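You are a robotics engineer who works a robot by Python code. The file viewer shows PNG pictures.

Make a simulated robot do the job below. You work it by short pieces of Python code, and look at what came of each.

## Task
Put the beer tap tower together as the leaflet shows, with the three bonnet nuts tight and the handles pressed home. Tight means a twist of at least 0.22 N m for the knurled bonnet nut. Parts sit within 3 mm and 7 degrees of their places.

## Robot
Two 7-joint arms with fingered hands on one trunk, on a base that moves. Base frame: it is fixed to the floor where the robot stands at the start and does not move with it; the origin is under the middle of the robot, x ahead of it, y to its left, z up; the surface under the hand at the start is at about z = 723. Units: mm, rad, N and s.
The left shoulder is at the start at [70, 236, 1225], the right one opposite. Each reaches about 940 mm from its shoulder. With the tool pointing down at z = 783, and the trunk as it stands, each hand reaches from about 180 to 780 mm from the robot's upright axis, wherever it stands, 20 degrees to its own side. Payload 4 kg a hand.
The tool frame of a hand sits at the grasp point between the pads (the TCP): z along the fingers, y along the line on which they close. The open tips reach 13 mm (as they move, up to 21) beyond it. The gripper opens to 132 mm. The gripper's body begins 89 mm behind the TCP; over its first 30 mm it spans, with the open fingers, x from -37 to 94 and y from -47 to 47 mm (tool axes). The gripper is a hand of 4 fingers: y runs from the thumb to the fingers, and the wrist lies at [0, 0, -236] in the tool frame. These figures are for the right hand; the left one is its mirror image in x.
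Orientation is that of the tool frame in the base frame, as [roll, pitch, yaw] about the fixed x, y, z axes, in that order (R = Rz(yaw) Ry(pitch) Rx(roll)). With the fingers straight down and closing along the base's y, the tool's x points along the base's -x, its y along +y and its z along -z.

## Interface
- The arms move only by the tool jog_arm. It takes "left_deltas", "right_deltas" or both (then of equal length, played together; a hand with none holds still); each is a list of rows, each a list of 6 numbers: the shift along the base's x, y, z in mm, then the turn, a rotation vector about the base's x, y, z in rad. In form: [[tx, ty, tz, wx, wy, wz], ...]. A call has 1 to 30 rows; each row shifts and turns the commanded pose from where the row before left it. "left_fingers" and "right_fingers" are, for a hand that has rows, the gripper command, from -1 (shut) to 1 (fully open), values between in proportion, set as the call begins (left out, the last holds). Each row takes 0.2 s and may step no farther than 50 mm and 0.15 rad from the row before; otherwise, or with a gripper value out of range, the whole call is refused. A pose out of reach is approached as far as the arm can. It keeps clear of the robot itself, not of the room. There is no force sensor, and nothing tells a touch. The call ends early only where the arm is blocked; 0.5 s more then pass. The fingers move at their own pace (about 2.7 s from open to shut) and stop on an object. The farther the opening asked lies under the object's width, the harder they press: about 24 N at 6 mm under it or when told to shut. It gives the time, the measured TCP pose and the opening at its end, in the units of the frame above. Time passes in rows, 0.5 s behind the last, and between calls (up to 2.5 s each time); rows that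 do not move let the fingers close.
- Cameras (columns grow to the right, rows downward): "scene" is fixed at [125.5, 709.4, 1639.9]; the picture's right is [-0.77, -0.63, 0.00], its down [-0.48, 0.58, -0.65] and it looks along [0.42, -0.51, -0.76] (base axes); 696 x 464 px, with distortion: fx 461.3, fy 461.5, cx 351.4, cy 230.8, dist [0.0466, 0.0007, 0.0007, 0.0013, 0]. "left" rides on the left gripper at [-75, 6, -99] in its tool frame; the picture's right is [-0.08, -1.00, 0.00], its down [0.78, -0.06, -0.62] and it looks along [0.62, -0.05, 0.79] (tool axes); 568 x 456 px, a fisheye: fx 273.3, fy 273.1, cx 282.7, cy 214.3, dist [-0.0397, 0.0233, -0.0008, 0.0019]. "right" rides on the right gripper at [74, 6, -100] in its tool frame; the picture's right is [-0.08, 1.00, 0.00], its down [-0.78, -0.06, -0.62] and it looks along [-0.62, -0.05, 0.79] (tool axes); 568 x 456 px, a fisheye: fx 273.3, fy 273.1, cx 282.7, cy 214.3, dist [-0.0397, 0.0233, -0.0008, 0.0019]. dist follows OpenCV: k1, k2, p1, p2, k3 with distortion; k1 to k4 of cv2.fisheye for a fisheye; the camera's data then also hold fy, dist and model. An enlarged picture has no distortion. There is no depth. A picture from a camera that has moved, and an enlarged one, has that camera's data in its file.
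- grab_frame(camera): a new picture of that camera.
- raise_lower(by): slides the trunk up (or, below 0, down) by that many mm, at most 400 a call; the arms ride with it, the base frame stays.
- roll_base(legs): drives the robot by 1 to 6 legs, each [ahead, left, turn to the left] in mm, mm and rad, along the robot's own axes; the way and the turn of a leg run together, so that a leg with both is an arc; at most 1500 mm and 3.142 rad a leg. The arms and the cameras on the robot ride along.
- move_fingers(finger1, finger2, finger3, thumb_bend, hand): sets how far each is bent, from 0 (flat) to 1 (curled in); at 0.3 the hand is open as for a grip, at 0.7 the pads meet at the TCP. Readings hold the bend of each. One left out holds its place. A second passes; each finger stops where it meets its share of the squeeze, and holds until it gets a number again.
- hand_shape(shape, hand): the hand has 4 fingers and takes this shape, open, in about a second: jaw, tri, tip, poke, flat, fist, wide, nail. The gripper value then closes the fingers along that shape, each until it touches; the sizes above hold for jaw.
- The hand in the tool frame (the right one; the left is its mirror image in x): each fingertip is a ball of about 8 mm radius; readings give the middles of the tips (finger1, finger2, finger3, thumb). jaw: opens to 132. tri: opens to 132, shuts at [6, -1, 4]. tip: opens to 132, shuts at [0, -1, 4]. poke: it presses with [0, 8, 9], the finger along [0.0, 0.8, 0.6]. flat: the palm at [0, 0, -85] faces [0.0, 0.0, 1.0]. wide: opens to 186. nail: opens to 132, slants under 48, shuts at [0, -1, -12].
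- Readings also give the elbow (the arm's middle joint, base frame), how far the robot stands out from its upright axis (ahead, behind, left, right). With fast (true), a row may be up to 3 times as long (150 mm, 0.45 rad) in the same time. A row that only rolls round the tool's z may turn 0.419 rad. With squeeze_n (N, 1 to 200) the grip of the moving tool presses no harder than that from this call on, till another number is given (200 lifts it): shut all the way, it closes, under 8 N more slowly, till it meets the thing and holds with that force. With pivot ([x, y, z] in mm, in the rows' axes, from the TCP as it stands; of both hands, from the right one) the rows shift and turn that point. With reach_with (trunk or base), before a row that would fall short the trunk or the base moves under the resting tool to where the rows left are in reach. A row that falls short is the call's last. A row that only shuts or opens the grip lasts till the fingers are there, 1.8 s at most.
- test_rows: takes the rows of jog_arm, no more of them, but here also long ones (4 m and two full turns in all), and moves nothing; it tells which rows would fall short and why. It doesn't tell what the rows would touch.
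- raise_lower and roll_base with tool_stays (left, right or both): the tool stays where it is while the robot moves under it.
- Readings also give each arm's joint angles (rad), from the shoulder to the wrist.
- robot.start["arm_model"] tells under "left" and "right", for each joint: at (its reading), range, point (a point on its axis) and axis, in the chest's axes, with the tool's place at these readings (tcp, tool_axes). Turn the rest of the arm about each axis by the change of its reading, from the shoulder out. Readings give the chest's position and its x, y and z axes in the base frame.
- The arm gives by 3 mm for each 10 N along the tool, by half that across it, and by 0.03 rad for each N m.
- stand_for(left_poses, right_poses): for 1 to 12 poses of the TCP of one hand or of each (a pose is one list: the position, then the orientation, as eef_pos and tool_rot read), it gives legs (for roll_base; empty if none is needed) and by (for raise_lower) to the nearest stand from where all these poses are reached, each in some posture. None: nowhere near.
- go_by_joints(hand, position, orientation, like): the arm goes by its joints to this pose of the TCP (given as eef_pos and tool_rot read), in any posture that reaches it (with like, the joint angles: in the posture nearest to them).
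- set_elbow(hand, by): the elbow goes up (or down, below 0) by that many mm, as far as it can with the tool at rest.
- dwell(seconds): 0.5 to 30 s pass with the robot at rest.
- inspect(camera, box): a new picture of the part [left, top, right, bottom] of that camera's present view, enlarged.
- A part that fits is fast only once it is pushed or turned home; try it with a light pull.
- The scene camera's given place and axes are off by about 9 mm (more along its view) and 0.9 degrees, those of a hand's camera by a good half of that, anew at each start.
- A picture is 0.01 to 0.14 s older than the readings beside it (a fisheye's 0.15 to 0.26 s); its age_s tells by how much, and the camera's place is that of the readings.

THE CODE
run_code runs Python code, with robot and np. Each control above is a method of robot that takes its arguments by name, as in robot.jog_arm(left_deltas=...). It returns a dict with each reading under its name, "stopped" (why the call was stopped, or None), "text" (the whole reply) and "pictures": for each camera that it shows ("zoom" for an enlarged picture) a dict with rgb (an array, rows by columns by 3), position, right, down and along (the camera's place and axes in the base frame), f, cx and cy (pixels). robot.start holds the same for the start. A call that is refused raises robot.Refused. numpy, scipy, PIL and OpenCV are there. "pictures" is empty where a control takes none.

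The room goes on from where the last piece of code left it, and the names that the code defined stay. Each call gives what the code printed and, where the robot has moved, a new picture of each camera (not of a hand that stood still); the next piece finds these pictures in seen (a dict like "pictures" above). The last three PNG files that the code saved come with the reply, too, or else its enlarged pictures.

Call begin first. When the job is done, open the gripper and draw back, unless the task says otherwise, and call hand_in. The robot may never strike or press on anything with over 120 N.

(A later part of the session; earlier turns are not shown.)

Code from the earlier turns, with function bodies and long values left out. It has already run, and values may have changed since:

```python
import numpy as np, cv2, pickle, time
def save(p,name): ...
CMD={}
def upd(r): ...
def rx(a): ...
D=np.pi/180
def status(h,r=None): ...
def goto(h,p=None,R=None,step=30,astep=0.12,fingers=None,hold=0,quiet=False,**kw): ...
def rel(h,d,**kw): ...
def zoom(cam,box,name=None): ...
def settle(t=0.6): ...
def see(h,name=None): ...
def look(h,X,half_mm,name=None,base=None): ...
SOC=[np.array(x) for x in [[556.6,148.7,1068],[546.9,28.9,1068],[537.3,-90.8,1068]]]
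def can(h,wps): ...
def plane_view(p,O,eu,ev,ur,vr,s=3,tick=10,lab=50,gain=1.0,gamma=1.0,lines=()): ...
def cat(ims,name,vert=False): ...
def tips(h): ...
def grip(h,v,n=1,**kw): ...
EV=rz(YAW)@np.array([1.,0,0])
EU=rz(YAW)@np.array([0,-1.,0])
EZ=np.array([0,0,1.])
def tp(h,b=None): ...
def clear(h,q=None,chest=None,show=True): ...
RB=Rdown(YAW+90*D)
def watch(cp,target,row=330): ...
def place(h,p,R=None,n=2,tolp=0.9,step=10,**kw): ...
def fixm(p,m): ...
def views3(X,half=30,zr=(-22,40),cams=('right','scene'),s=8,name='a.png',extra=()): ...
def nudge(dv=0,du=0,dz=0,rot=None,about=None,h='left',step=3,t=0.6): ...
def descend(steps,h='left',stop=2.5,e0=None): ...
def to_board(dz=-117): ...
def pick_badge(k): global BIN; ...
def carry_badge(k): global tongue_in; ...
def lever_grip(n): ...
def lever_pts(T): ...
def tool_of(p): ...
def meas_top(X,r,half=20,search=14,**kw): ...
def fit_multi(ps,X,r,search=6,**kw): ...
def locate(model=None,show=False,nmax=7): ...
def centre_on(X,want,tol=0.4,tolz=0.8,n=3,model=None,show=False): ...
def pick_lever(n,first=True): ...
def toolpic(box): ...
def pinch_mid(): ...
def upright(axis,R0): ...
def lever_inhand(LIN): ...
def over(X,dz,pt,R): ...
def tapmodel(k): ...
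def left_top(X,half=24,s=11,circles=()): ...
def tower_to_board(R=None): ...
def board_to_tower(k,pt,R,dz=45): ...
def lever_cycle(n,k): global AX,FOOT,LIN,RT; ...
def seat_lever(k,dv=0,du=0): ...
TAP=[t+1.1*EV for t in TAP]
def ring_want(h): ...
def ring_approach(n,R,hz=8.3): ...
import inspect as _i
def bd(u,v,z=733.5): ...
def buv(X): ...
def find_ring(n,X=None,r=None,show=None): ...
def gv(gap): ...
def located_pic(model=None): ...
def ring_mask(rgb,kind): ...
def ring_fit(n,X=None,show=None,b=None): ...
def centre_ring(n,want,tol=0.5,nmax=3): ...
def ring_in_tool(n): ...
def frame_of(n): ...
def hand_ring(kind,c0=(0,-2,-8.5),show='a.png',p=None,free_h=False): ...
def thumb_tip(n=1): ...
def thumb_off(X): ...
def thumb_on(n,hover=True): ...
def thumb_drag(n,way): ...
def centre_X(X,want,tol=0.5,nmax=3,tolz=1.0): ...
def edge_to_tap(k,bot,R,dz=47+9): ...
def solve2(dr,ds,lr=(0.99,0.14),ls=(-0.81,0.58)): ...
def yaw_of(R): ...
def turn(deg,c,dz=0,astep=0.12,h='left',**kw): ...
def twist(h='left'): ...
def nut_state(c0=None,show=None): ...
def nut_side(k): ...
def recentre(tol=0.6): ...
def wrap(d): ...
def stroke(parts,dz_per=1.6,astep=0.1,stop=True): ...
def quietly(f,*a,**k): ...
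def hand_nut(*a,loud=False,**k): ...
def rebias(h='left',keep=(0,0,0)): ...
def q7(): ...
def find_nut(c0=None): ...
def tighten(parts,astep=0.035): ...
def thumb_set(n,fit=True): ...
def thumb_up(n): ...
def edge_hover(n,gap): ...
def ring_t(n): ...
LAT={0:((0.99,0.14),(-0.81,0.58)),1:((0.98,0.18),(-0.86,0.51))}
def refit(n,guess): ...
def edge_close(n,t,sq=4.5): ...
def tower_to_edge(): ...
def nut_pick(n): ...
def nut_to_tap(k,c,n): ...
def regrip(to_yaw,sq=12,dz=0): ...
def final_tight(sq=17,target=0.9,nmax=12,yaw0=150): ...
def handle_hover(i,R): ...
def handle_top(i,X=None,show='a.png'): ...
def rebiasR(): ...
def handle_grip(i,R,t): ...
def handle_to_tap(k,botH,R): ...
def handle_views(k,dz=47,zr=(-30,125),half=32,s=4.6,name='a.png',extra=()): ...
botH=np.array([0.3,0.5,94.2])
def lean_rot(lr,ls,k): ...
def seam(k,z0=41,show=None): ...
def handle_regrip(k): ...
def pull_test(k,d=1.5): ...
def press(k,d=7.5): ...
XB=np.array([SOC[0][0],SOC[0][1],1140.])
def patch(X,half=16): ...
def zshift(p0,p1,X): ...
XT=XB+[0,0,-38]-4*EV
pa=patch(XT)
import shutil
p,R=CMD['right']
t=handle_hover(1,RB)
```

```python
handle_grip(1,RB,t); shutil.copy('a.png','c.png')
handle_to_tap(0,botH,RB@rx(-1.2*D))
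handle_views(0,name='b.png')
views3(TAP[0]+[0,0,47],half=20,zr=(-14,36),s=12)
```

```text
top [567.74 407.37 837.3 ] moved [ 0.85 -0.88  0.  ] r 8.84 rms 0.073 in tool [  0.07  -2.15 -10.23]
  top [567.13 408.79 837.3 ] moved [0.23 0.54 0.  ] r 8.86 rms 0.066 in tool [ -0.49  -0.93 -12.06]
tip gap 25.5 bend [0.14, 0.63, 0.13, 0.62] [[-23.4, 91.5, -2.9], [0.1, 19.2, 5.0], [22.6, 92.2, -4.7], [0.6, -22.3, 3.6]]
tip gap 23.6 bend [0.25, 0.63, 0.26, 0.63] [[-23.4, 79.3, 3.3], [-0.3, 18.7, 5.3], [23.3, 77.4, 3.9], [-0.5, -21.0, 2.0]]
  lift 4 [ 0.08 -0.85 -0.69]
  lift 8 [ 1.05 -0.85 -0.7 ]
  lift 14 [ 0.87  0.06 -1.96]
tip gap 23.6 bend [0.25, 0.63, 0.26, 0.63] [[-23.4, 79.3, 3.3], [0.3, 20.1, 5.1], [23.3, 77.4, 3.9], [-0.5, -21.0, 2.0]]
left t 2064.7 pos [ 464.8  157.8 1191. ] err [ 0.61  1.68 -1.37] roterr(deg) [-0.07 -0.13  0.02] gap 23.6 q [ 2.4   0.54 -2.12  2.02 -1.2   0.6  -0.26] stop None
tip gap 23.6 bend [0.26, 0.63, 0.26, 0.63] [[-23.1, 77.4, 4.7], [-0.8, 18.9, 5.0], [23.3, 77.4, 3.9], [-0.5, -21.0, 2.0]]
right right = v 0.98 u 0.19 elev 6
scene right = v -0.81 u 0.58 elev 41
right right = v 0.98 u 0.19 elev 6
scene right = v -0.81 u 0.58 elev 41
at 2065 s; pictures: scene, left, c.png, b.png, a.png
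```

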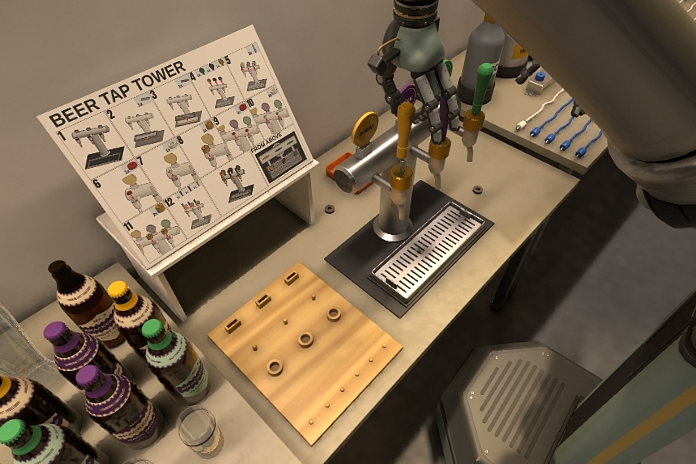

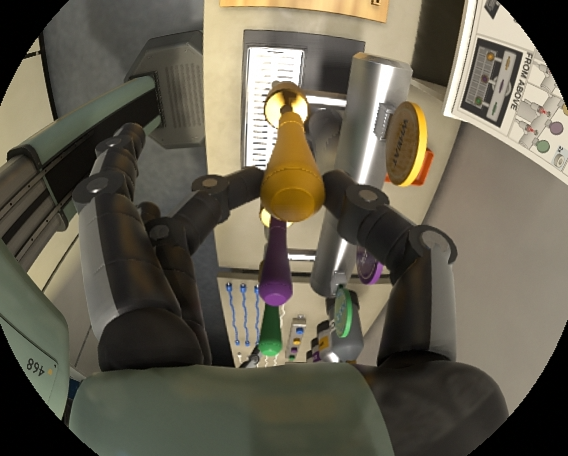

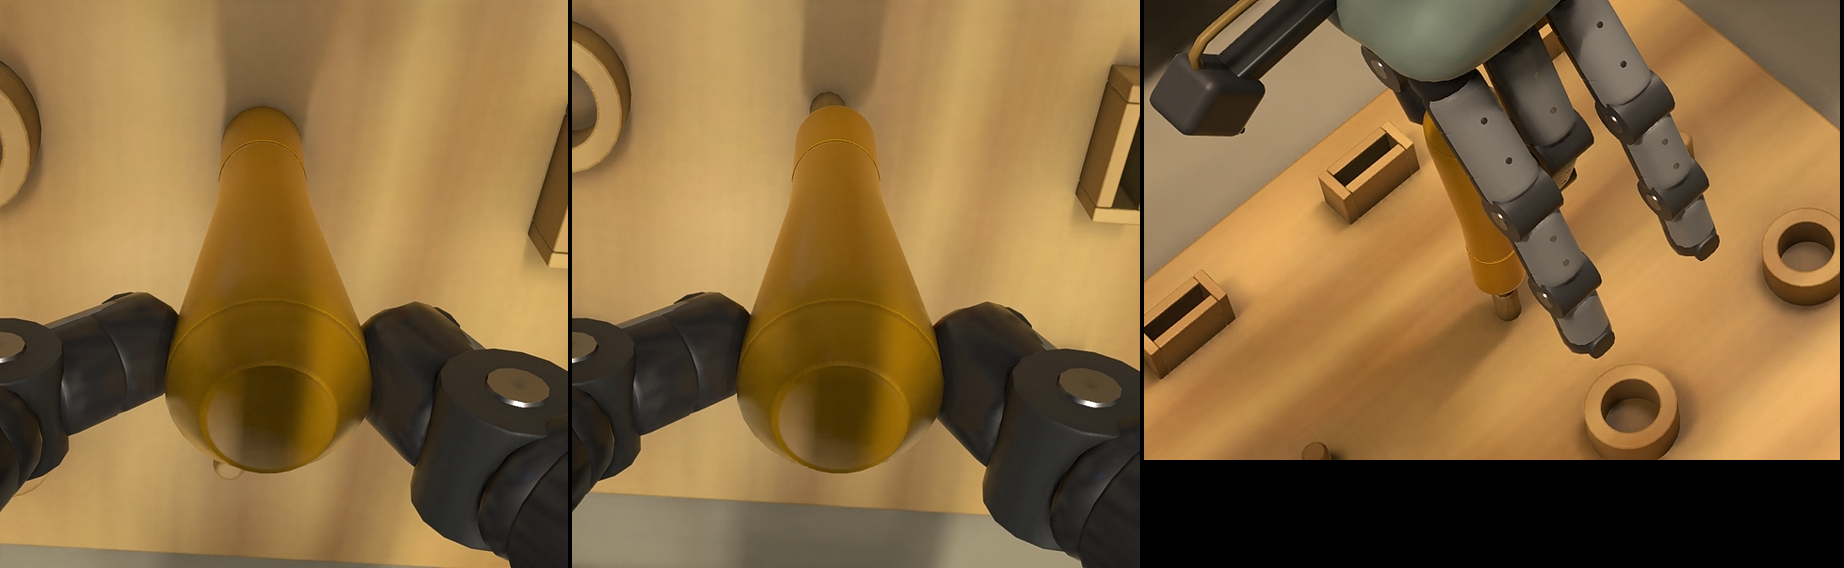

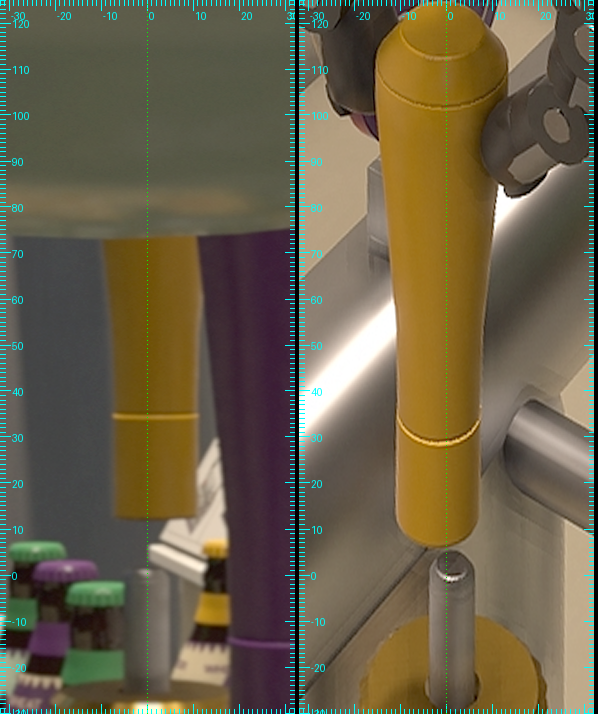

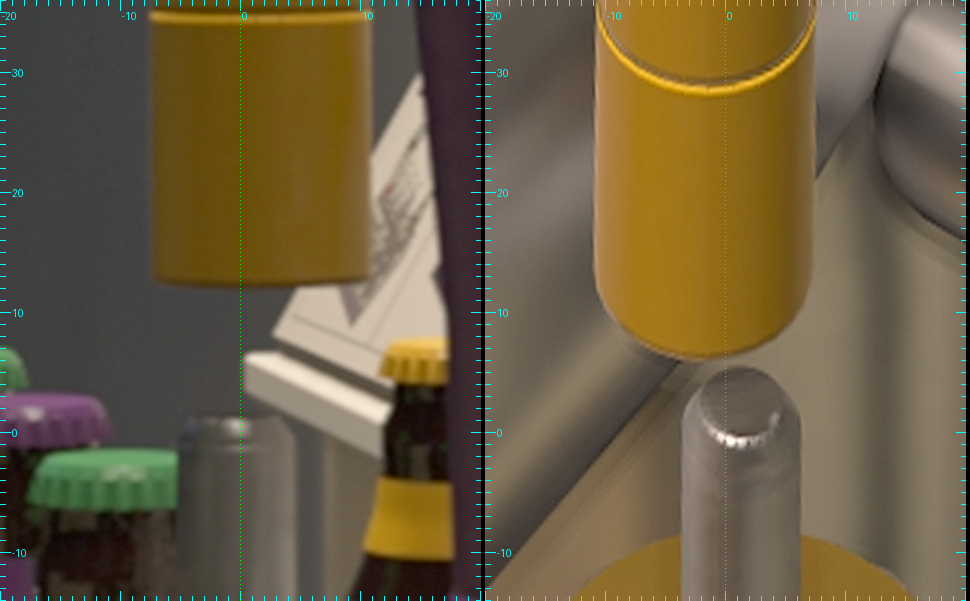

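```python
LAT[0]=((0.98,0.19),(-0.81,0.58))
dv,du=solve2(2.05,-3.2,*LAT[0]); w=lean_rot(-0.5,0.55,0)
nudge(dv,du,-8.5,rot=w*0.8,about=botH,step=4)
views3(TAP[0]+[0,0,47],half=18,zr=(-14,26),s=13)
```

```text
part is off by v 2.49 u -2.04
lean v -0.55 u 0.19 deg
left t 2066.1 pos [ 464.2  155.5 1182.6] err [ 1.92  1.04 -1.25] roterr(deg) [-0.27 -0.21  0.02] gap 23.6 q [ 2.38  0.55 -2.12  2.02 -1.2   0.59 -0.26] stop None
right right = v 0.98 u 0.19 elev 6
scene right = v -0.81 u 0.58 elev 41
at 2066 s; pictures: scene, left, a.png
```

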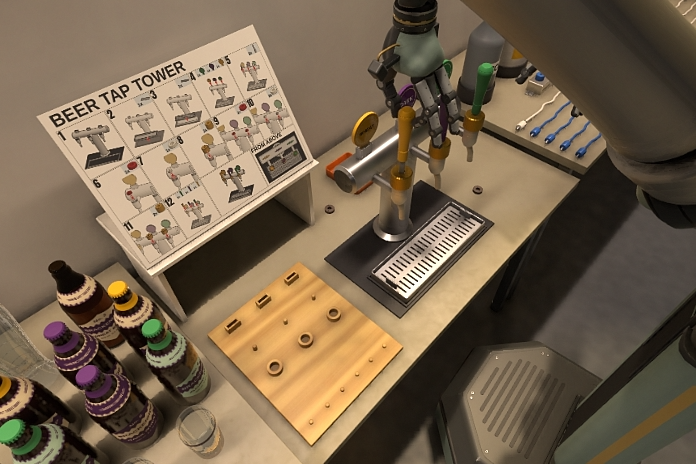

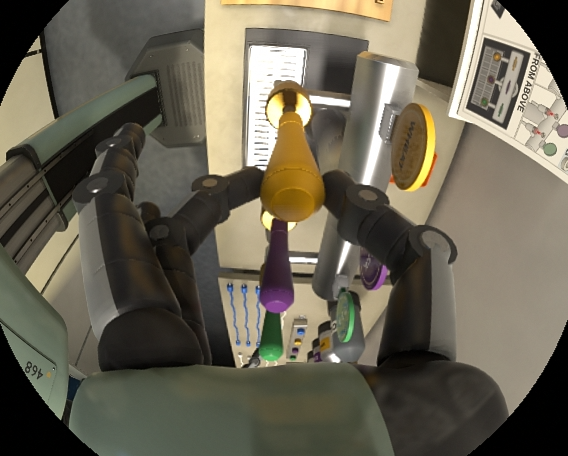

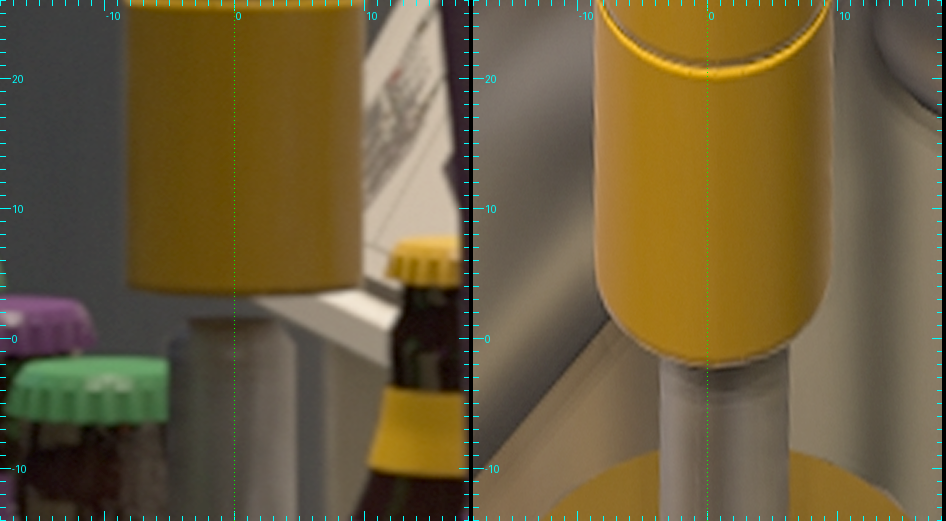

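```python
dv,du=solve2(1.0,-0.9,*LAT[0]); nudge(dv,du,-0.5)
hit=descend([3,3,4,4,4,3,2,1.5],stop=2.2,e0=-1.2); print(hit,'z',tp('left')[0][2],'seam',seam(0))
views3(TAP[0]+[0,0,21],half=24,zr=(-14,44),s=10)
```

```text
part is off by v 1.04 u -0.10
left t 2067.2 pos [ 463.8  155.2 1181.4] err [ 2.56  0.75 -1.95] roterr(deg) [-0.27 -0.21  0.02] gap 23.6 q [ 2.38  0.55 -2.12  2.02 -1.19  0.59 -0.26] stop None
  z 1178.2 lag -0.9 xy err [1.7  0.66] gap 23.6
  z 1175.8 lag -0.3 xy err [0.78 1.37] gap 23.6
  z 1171.5 lag -0.7 xy err [1.68 1.21] gap 23.6
  z 1168.4 lag 0.2 xy err [1.76 0.24] gap 23.6
  z 1164.0 lag -0.1 xy err [1.14 0.27] gap 23.6
  z 1160.7 lag -0.5 xy err [1.9  1.18] gap 23.9
  z 1160.0 lag 0.8 xy err [1.51 1.66] gap 23.9
  z 1157.9 lag 0.3 xy err [2.37 0.72] gap 23.9
False z 1157.9347589859303 seam 42.50000000000015
right right = v 0.98 u 0.19 elev 9
scene right = v -0.81 u 0.58 elev 42
at 2077 s; pictures: scene, left, a.png
```

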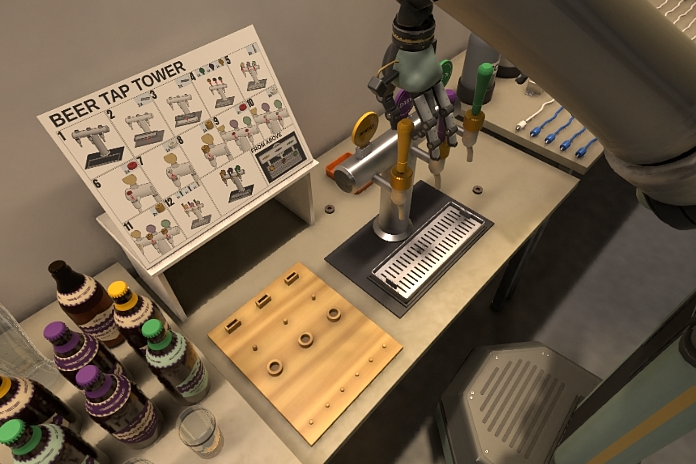

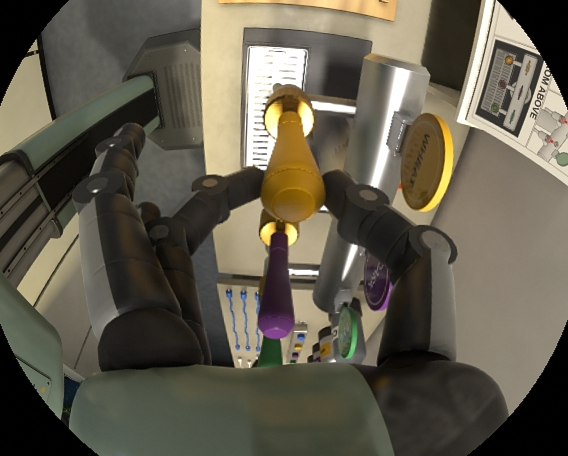

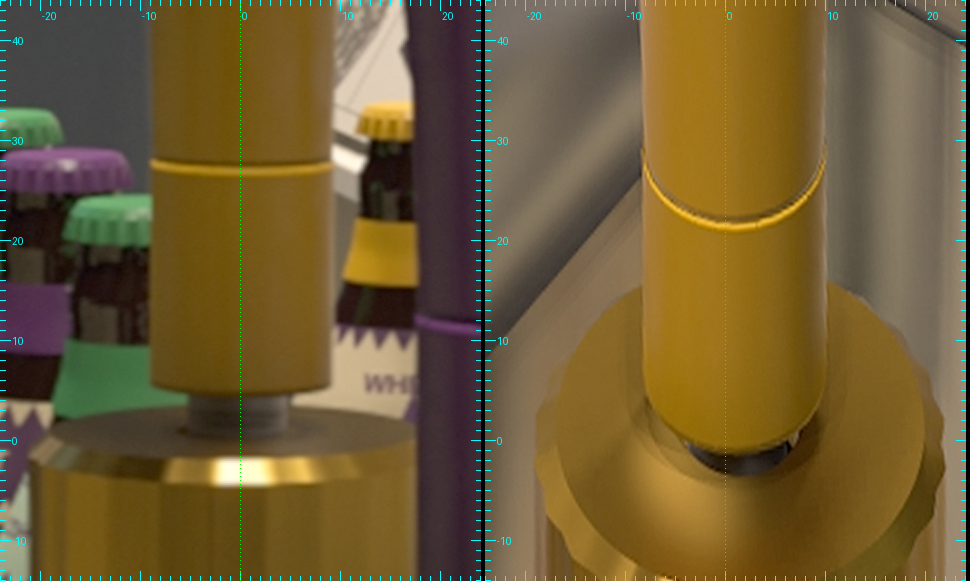

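```python
quietly(rebias); grip('left',-1,n=2,squeeze_n=24); settle(0.5)
press(0,d=8)
grip('left',gv(40),n=3,squeeze_n=15); settle(0.5); print('free seam %.2f'%seam(0))
handle_regrip(0); r=pull_test(0)
```

```text
press lag 2.0 (~7 N) seam 42.40
  press lag 5.7 (~19 N) seam 42.35
free seam 41.65
  top [ 461.55  154.49 1169.  ] moved [-0.14 -1.52  0.  ] r 9.15 rms 0.023 in tool [  0.78   2.31 -11.56]
  top [ 461.85  154.81 1169.  ] moved [ 0.15 -1.21  0.  ] r 8.68 rms 0.053 in tool [ -0.87  -0.53 -11.83]
  top [ 461.56  155.13 1169.  ] moved [-0.13 -0.89  0.  ] r 8.70 rms 0.045 in tool [ -0.32  -0.36 -11.39]
tip gap 24.9 bend [0.26, 0.64, 0.27, 0.62] [[-22.1, 78.1, 2.4], [-0.1, 18.4, 5.0], [24.2, 77.7, 3.6], [0.4, -20.6, 2.7]]
pull of 1.5 mm (~5 N): seam 41.95 -> 42.25
at 2096 s; pictures: scene, b.png
```

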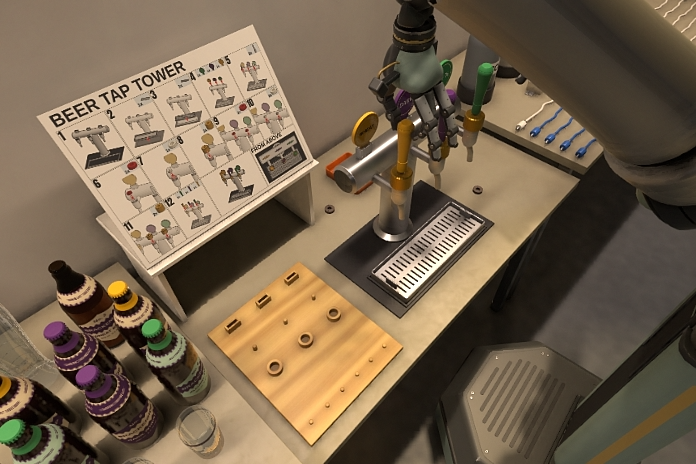

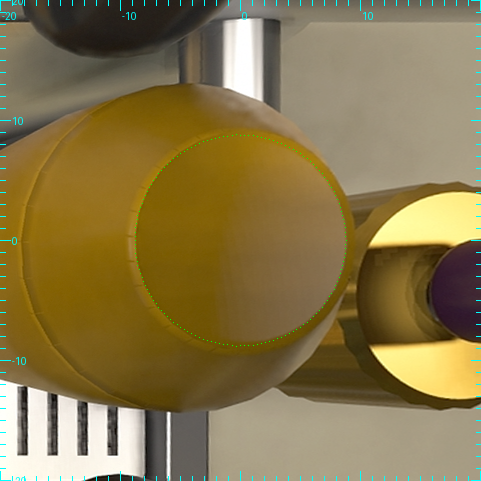

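```python
def gapview(k):
    X=TAP[k]+[0,0,25]; p=look('right',X,16); d=X-p['position']; d[2]=0; d/=np.linalg.norm(d)
    return plane_view(p,X,np.cross(d,EZ),EZ,(-14,14),(-12,12),s=18,tick=1,lab=5,gamma=.7)
g0=gapview(0); s0=seam(0)
rel('left',[0,0,1.8],quiet=True); settle(0.6); g1=gapview(0); s1=seam(0)
rel('left',[0,0,-1.8],quiet=True); settle(0.5); print(s0,s1)
press(0,d=7.5); g2=gapview(0)
cat([g0,g1,g2],'a.png')
```

```text
41.80000000000014 41.70000000000014
  press lag 2.8 (~9 N) seam 41.20
  press lag 6.5 (~22 N) seam 41.45
at 2103 s; pictures: scene, a.png
```

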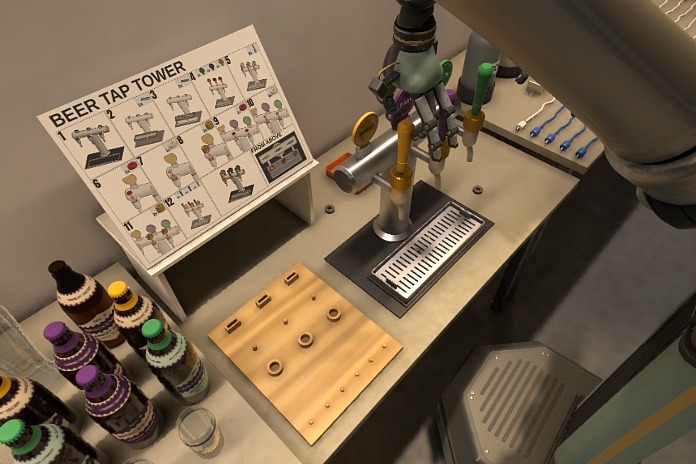

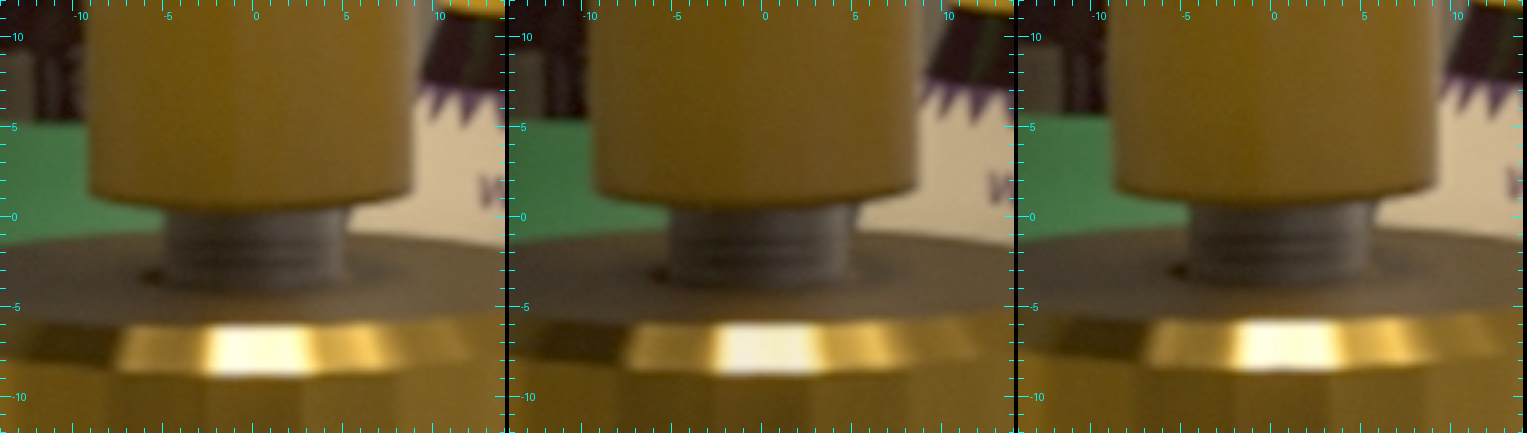

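```python
grip('left',gv(50),n=3,squeeze_n=15); settle(0.5)
rel('left',[0,0,55],step=12,quiet=True); TOPH=[131,131,131]
goto('left',[560,190,1235],RB,step=20,fingers=1.0,quiet=True); settle(0.8); clear('left')
b=see('left'); ims=[]
for k in range(3):
    X=np.array([SOC[k][0],SOC[k][1],1068.]); p=look('left',X+[0,0,35],55,base=b)
    ims.append(plane_view(p,X,EV,EZ,(-25,25),(-20,85),s=6,tick=1,lab=10,gamma=.7,lines=[[(0,-20),(0,85)]]))
    print(k,(b['position']-X)@EV,(b['position']-X)@EU)
cat(ims,'a.png')
```

```text
clear left [(159, 'hand', 'tap0'), (170, 'hand', 'badge0'), (194, 'cam', 'tap0')] elbow [ 306.  352. 1570.]
0 -10.710467868970333 -112.17495271545249
1 -10.439769399954772 -232.3667025252413
2 -10.260916754739759 -352.45091469208404
at 2109 s; pictures: scene, left, a.png
```

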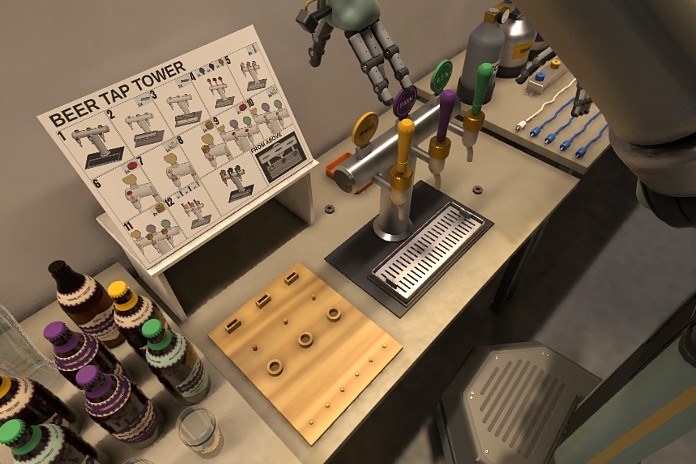

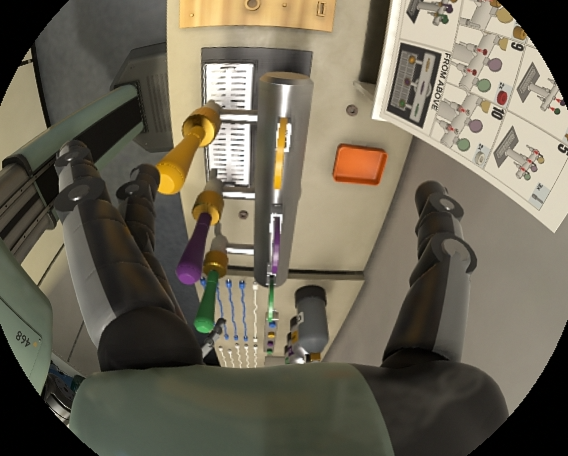

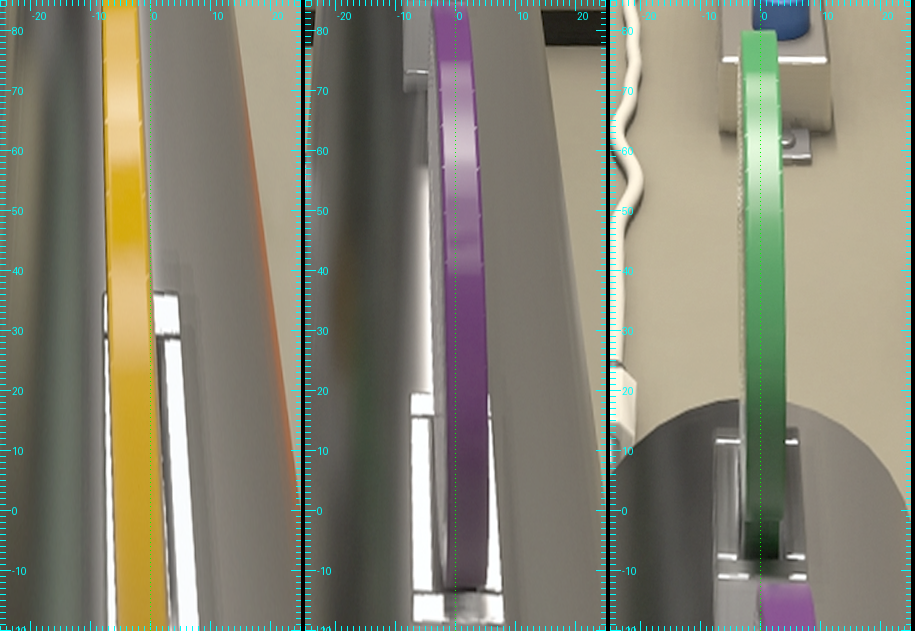

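```python
def badge_view(k=0,name='a.png'):
    b=see('left'); X=np.array([SOC[k][0],SOC[k][1],1068.]); p=look('left',X+[0,0,35],50,base=b)
    a,R=tool_of(b); print('camera v %.1f; pinch v %.1f z %.1f'%((b['position']-X)@EV,(a+R@np.array([0,-1,4.3])-X)@EV,a[2]))
    im=plane_view(p,X,EV,EZ,(-25,25),(-30,100),s=6,tick=1,lab=10,gamma=.7,lines=[[(0,-30),(0,100)]]); return im
upd(robot.hand_shape(shape='jaw',hand='left')); grip('left',gv(26),n=2,squeeze_n=12); settle(1.0); tips('left')
goto('left',XB+[0,0,60]-RB@np.array([0,-1,0]),RB,step=15,quiet=True); quietly(rebias)
place('left',XB+[0,0,22]-RB@np.array([0,-1,0])-0.5*EV,RB,n=1); i0=badge_view()
rel('left',[0,0,-32],step=8,quiet=True); settle(0.6); i1=badge_view(); clear('left')
cat([i0,i1,look('scene',XB+[-30,0,0],90)],'a.png')
```

```text
jaw gap 26.6 bend [0.63, 0.62, 0.62, 0.62] [[-22.7, 20.0, 4.9], [0.2, 20.9, 4.7], [22.8, 20.8, 4.5], [0.4, -22.5, 2.8]]
left placed [ 555.1   148.21 1162.54] err [-0.   -0.61  0.54] rot [-0.27  0.21  0.39] cmd off [ 0.35 -0.21 -0.78]
camera v -11.9; pinch v -0.4 z 1162.5
camera v -11.4; pinch v 0.1 z 1131.5
  clear left [(63, 'hand', 'badge0'), (67, 'hand', 'tap0'), (91, 'cam', 'badge0')] elbow [ 348.  343. 1524.]
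at 2121 s; pictures: scene, left, a.png
```

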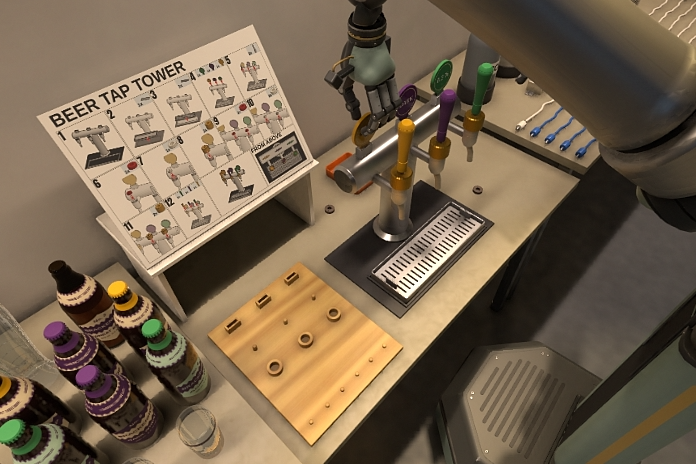

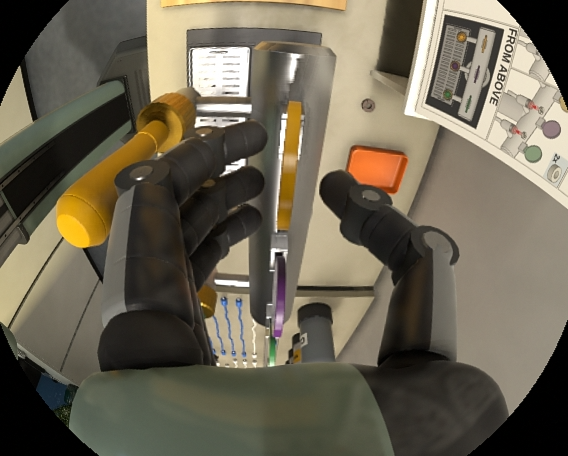

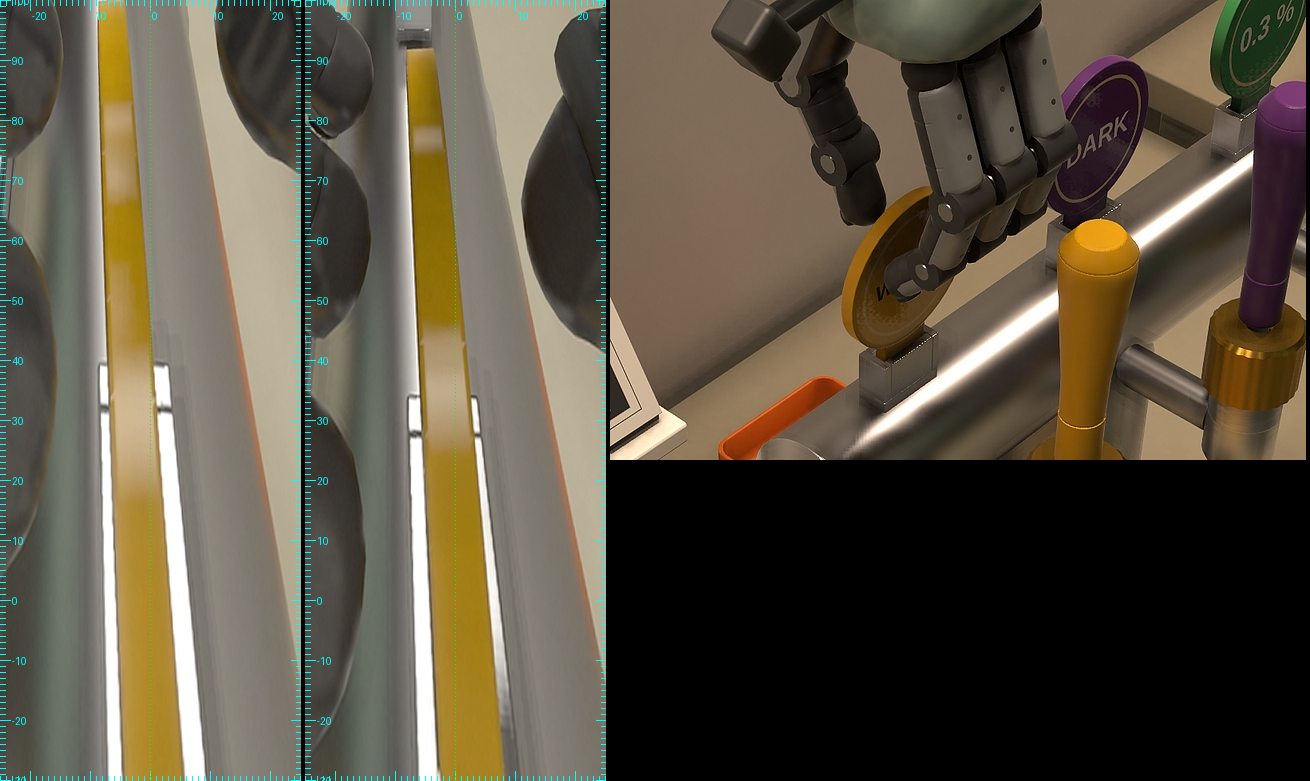

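```python
grip('left',gv(12),n=2,squeeze_n=4); settle(0.5); tips('left')
grip('left',gv(6.5),n=3,squeeze_n=4); settle(1.0); tips('left'); i0=badge_view()
grip('left',gv(26),n=3,squeeze_n=6); settle(1.0); tips('left'); i1=badge_view()
rel('left',[0,0,40],step=10,quiet=True); settle(0.6); print('against the picture before the test',zshift(pa,patch(XT),XT))
goto('left',[560,190,1235],RB,step=20,quiet=True); settle(0.8)
b=see('left'); ims=[]
for k in range(3):
    X=np.array([SOC[k][0],SOC[k][1],1068.]); p=look('left',X+[0,0,35],55,base=b)
    ims.append(plane_view(p,X,EV,EZ,(-25,25),(-20,85),s=6,tick=1,lab=10,gamma=.7,lines=[[(0,-20),(0,85)]]))
cat([i0,i1]+ims,'a.png')
```

```text
jaw gap 13.2 bend [0.66, 0.66, 0.66, 0.66] [[-23.5, 13.4, 5.3], [0.5, 14.2, 5.1], [22.6, 14.0, 5.0], [0.2, -15.4, 2.7]]
jaw gap 7.2 bend [0.68, 0.68, 0.68, 0.68] [[-23.2, 10.4, 4.8], [-0.3, 10.7, 5.0], [22.9, 12.2, 5.8], [0.2, -13.2, 2.9]]
camera v -11.5; pinch v -0.1 z 1131.4
jaw gap 25.6 bend [0.62, 0.62, 0.63, 0.63] [[-23.4, 20.7, 5.1], [0.0, 21.9, 4.8], [21.9, 20.5, 4.9], [-0.2, -22.1, 3.5]]
camera v -11.5; pinch v -0.1 z 1131.4
against the picture before the test (np.float64(-1.1443665212418812), array([15,  8]))
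at 2132 s; pictures: scene, left, a.png
```

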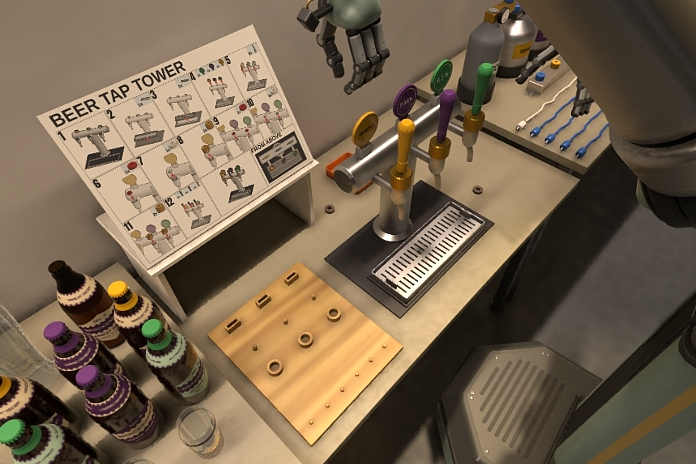

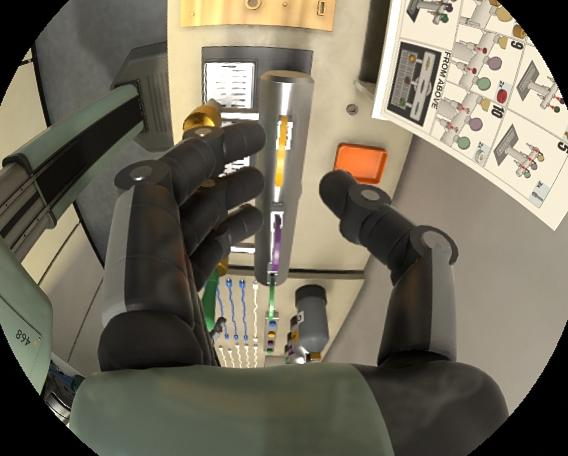

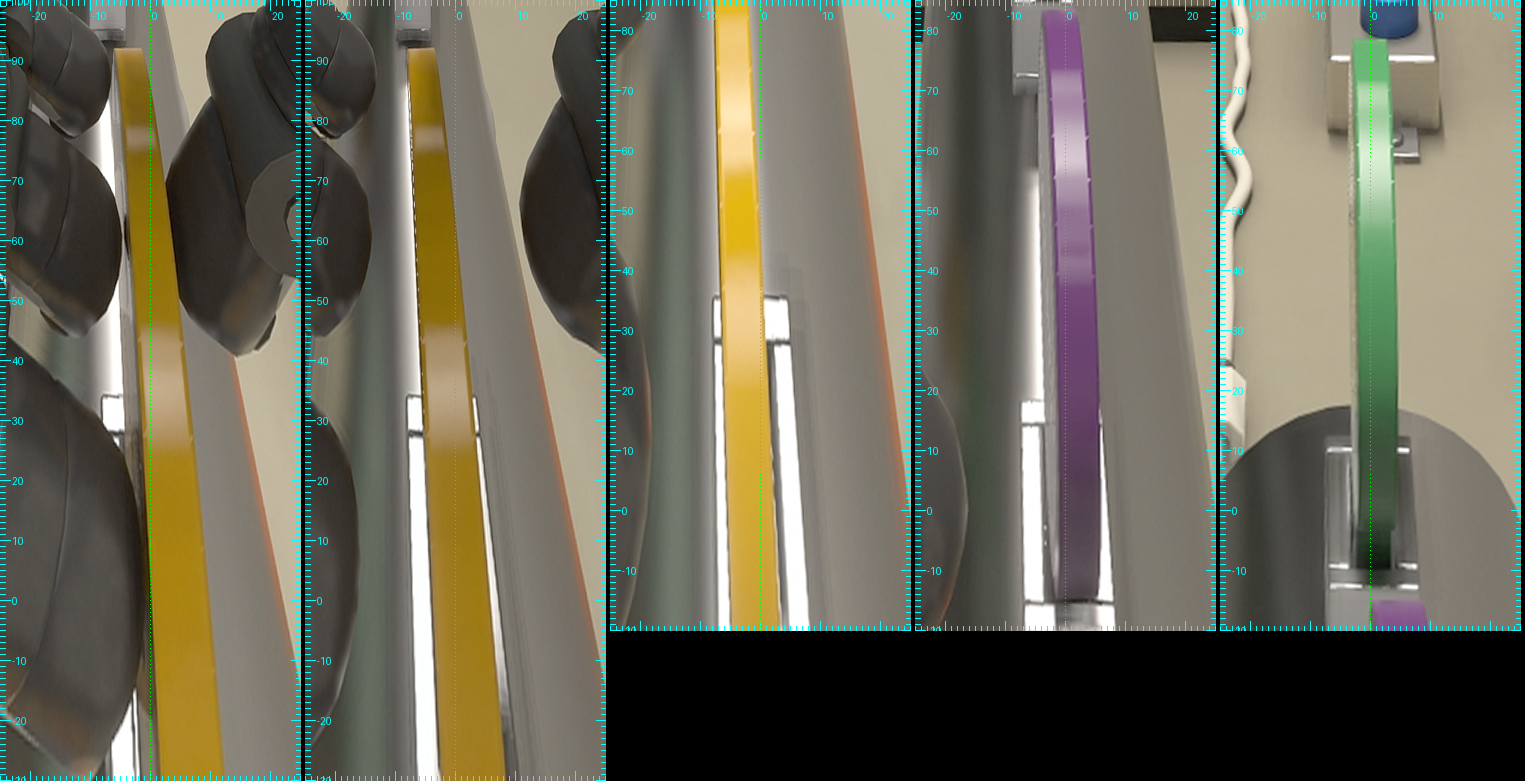

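```python
def badge_tops():
    goto('left',[560,190,1235],RB,step=20,quiet=True); settle(0.8); b=see('left'); ims=[]
    for k in range(3):
        X=np.array([SOC[k][0],SOC[k][1],1068.]); p=look('left',X+[0,0,35],55,base=b)
        ims.append(plane_view(p,X,EV,EZ,(-25,25),(-20,85),s=6,tick=1,lab=10,gamma=.7,lines=[[(0,-20),(0,85)]]))
    return ims
place('left',XB+[0,0,22]-RB@np.array([0,-1,0])+1.6*EV,RB,n=2,tolp=0.6,step=15)
rel('left',[0,0,-32],step=8,quiet=True); settle(0.6)
grip('left',gv(12),n=2,squeeze_n=4); settle(0.5)
grip('left',gv(6.5),n=3,squeeze_n=4); settle(1.0); tips('left'); i0=badge_view()
grip('left',gv(26),n=3,squeeze_n=6); settle(1.5); i1=badge_view()
rel('left',[0,0,40],step=10,quiet=True); settle(0.6); print('against the picture before the test',zshift(pa,patch(XT),XT))
cat([i0,i1]+badge_tops(),'a.png')
```

```text
left placed [ 557.33  149.28 1162.53] err [0.13 0.63 0.53] rot [-0.24  0.09  0.35] cmd off [ 0.05  0.76 -1.62]
jaw gap 6.8 bend [0.68, 0.68, 0.69, 0.68] [[-22.2, 11.0, 4.8], [-0.2, 12.4, 5.0], [23.1, 9.7, 5.5], [0.5, -12.1, 2.3]]
camera v -10.5; pinch v 1.0 z 1130.3
camera v -10.6; pinch v 1.0 z 1130.3
against the picture before the test (np.float64(0.14880378691403703), array([ 1, -1]))
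at 2149 s; pictures: scene, a.png
```

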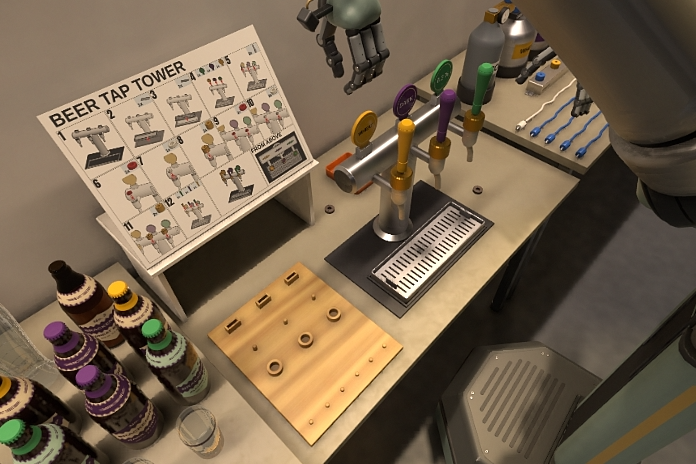

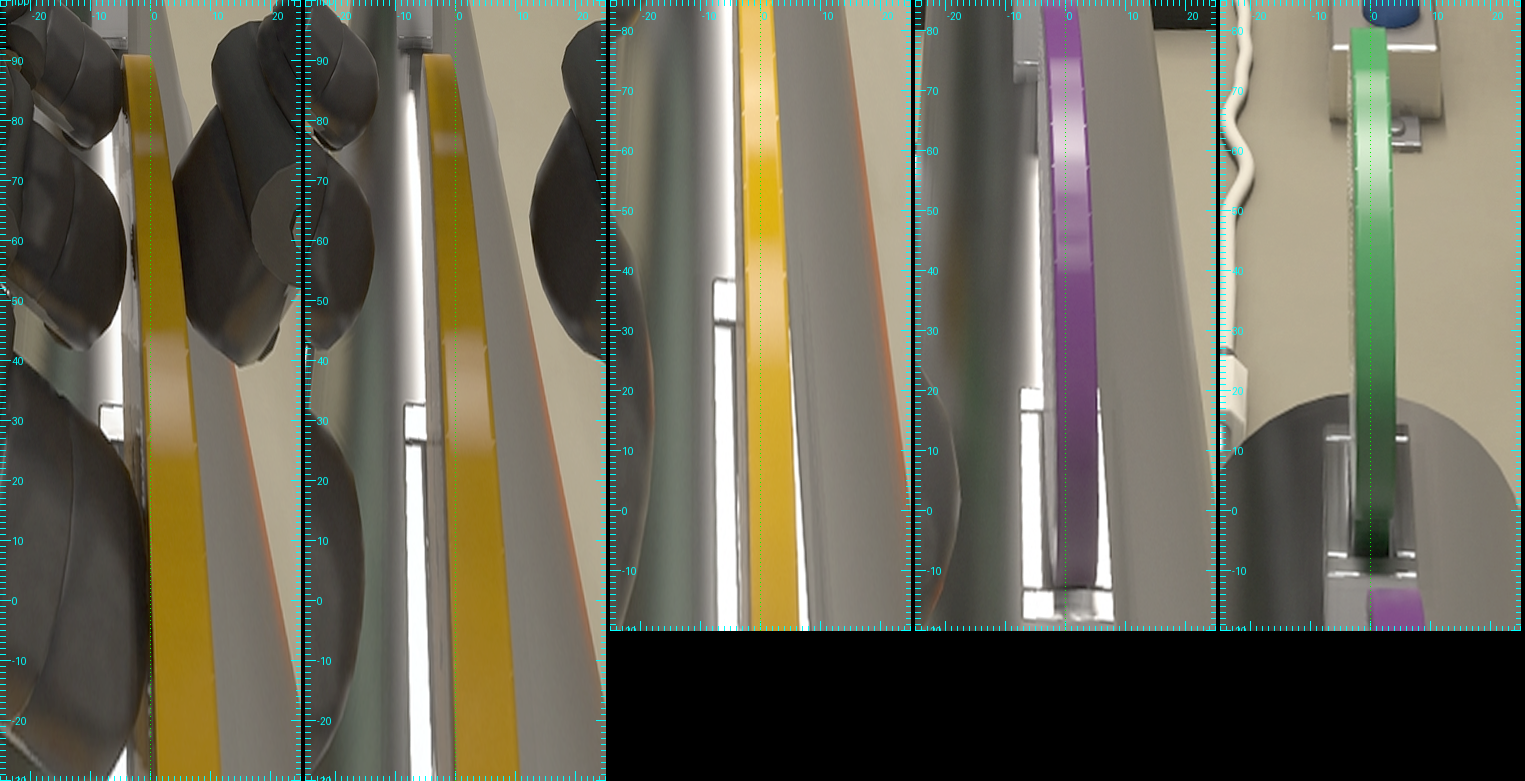

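```python
goto('left',[470,330,1235],RB,step=25,fingers=1.0,quiet=True,squeeze_n=200)
goto('left',[360,340,1060],RB,step=25,quiet=True)
p,R=CMD['right']; 
for d_ in ([0,-90,0],[10,-70,0]):
    if can('right',[(p+d_,R)])==True: rel('right',d_,step=15,quiet=True); break
settle(2.0); status('left'); status('right'); tips('left')
b=see('scene'); s0=robot.start['pictures']['scene']
cat([s0,b],'a.png')
p1=look('scene',np.array([480,36,960.]),260); save(p1,'b.png')
bl=see('left'); p2=look('left',np.array([430,36,745.]),190,base=bl)
p3=zoom('scene',[165,120,325,230]); cat([p2,p3],'c.png')
```

```text
left t 2157.6 pos [ 361.7  338.3 1063. ] err [ 1.7 -1.7  3. ] roterr(deg) [-0.22  0.11  0.36] gap 131.3 q [ 2.44  1.21 -2.44  2.38 -1.34  0.15 -0.58] stop None
right t 2157.6 pos [ 350.2 -331.  1064.9] err [ 3.59  0.18 -0.63] roterr(deg) [-0.07  0.24 -0.06] gap 132.1 q [ 2.22  1.6  -2.1   2.38 -1.4   0.21 -0.56] stop None
jaw gap 131.3 bend [0.3, 0.3, 0.3, 0.3] [[-23.0, 73.8, 5.2], [0.8, 74.4, 5.3], [23.2, 74.2, 5.4], [-1.1, -75.6, 3.0]]
at 2158 s; pictures: scene, right, left, a.png, b.png, c.png
```

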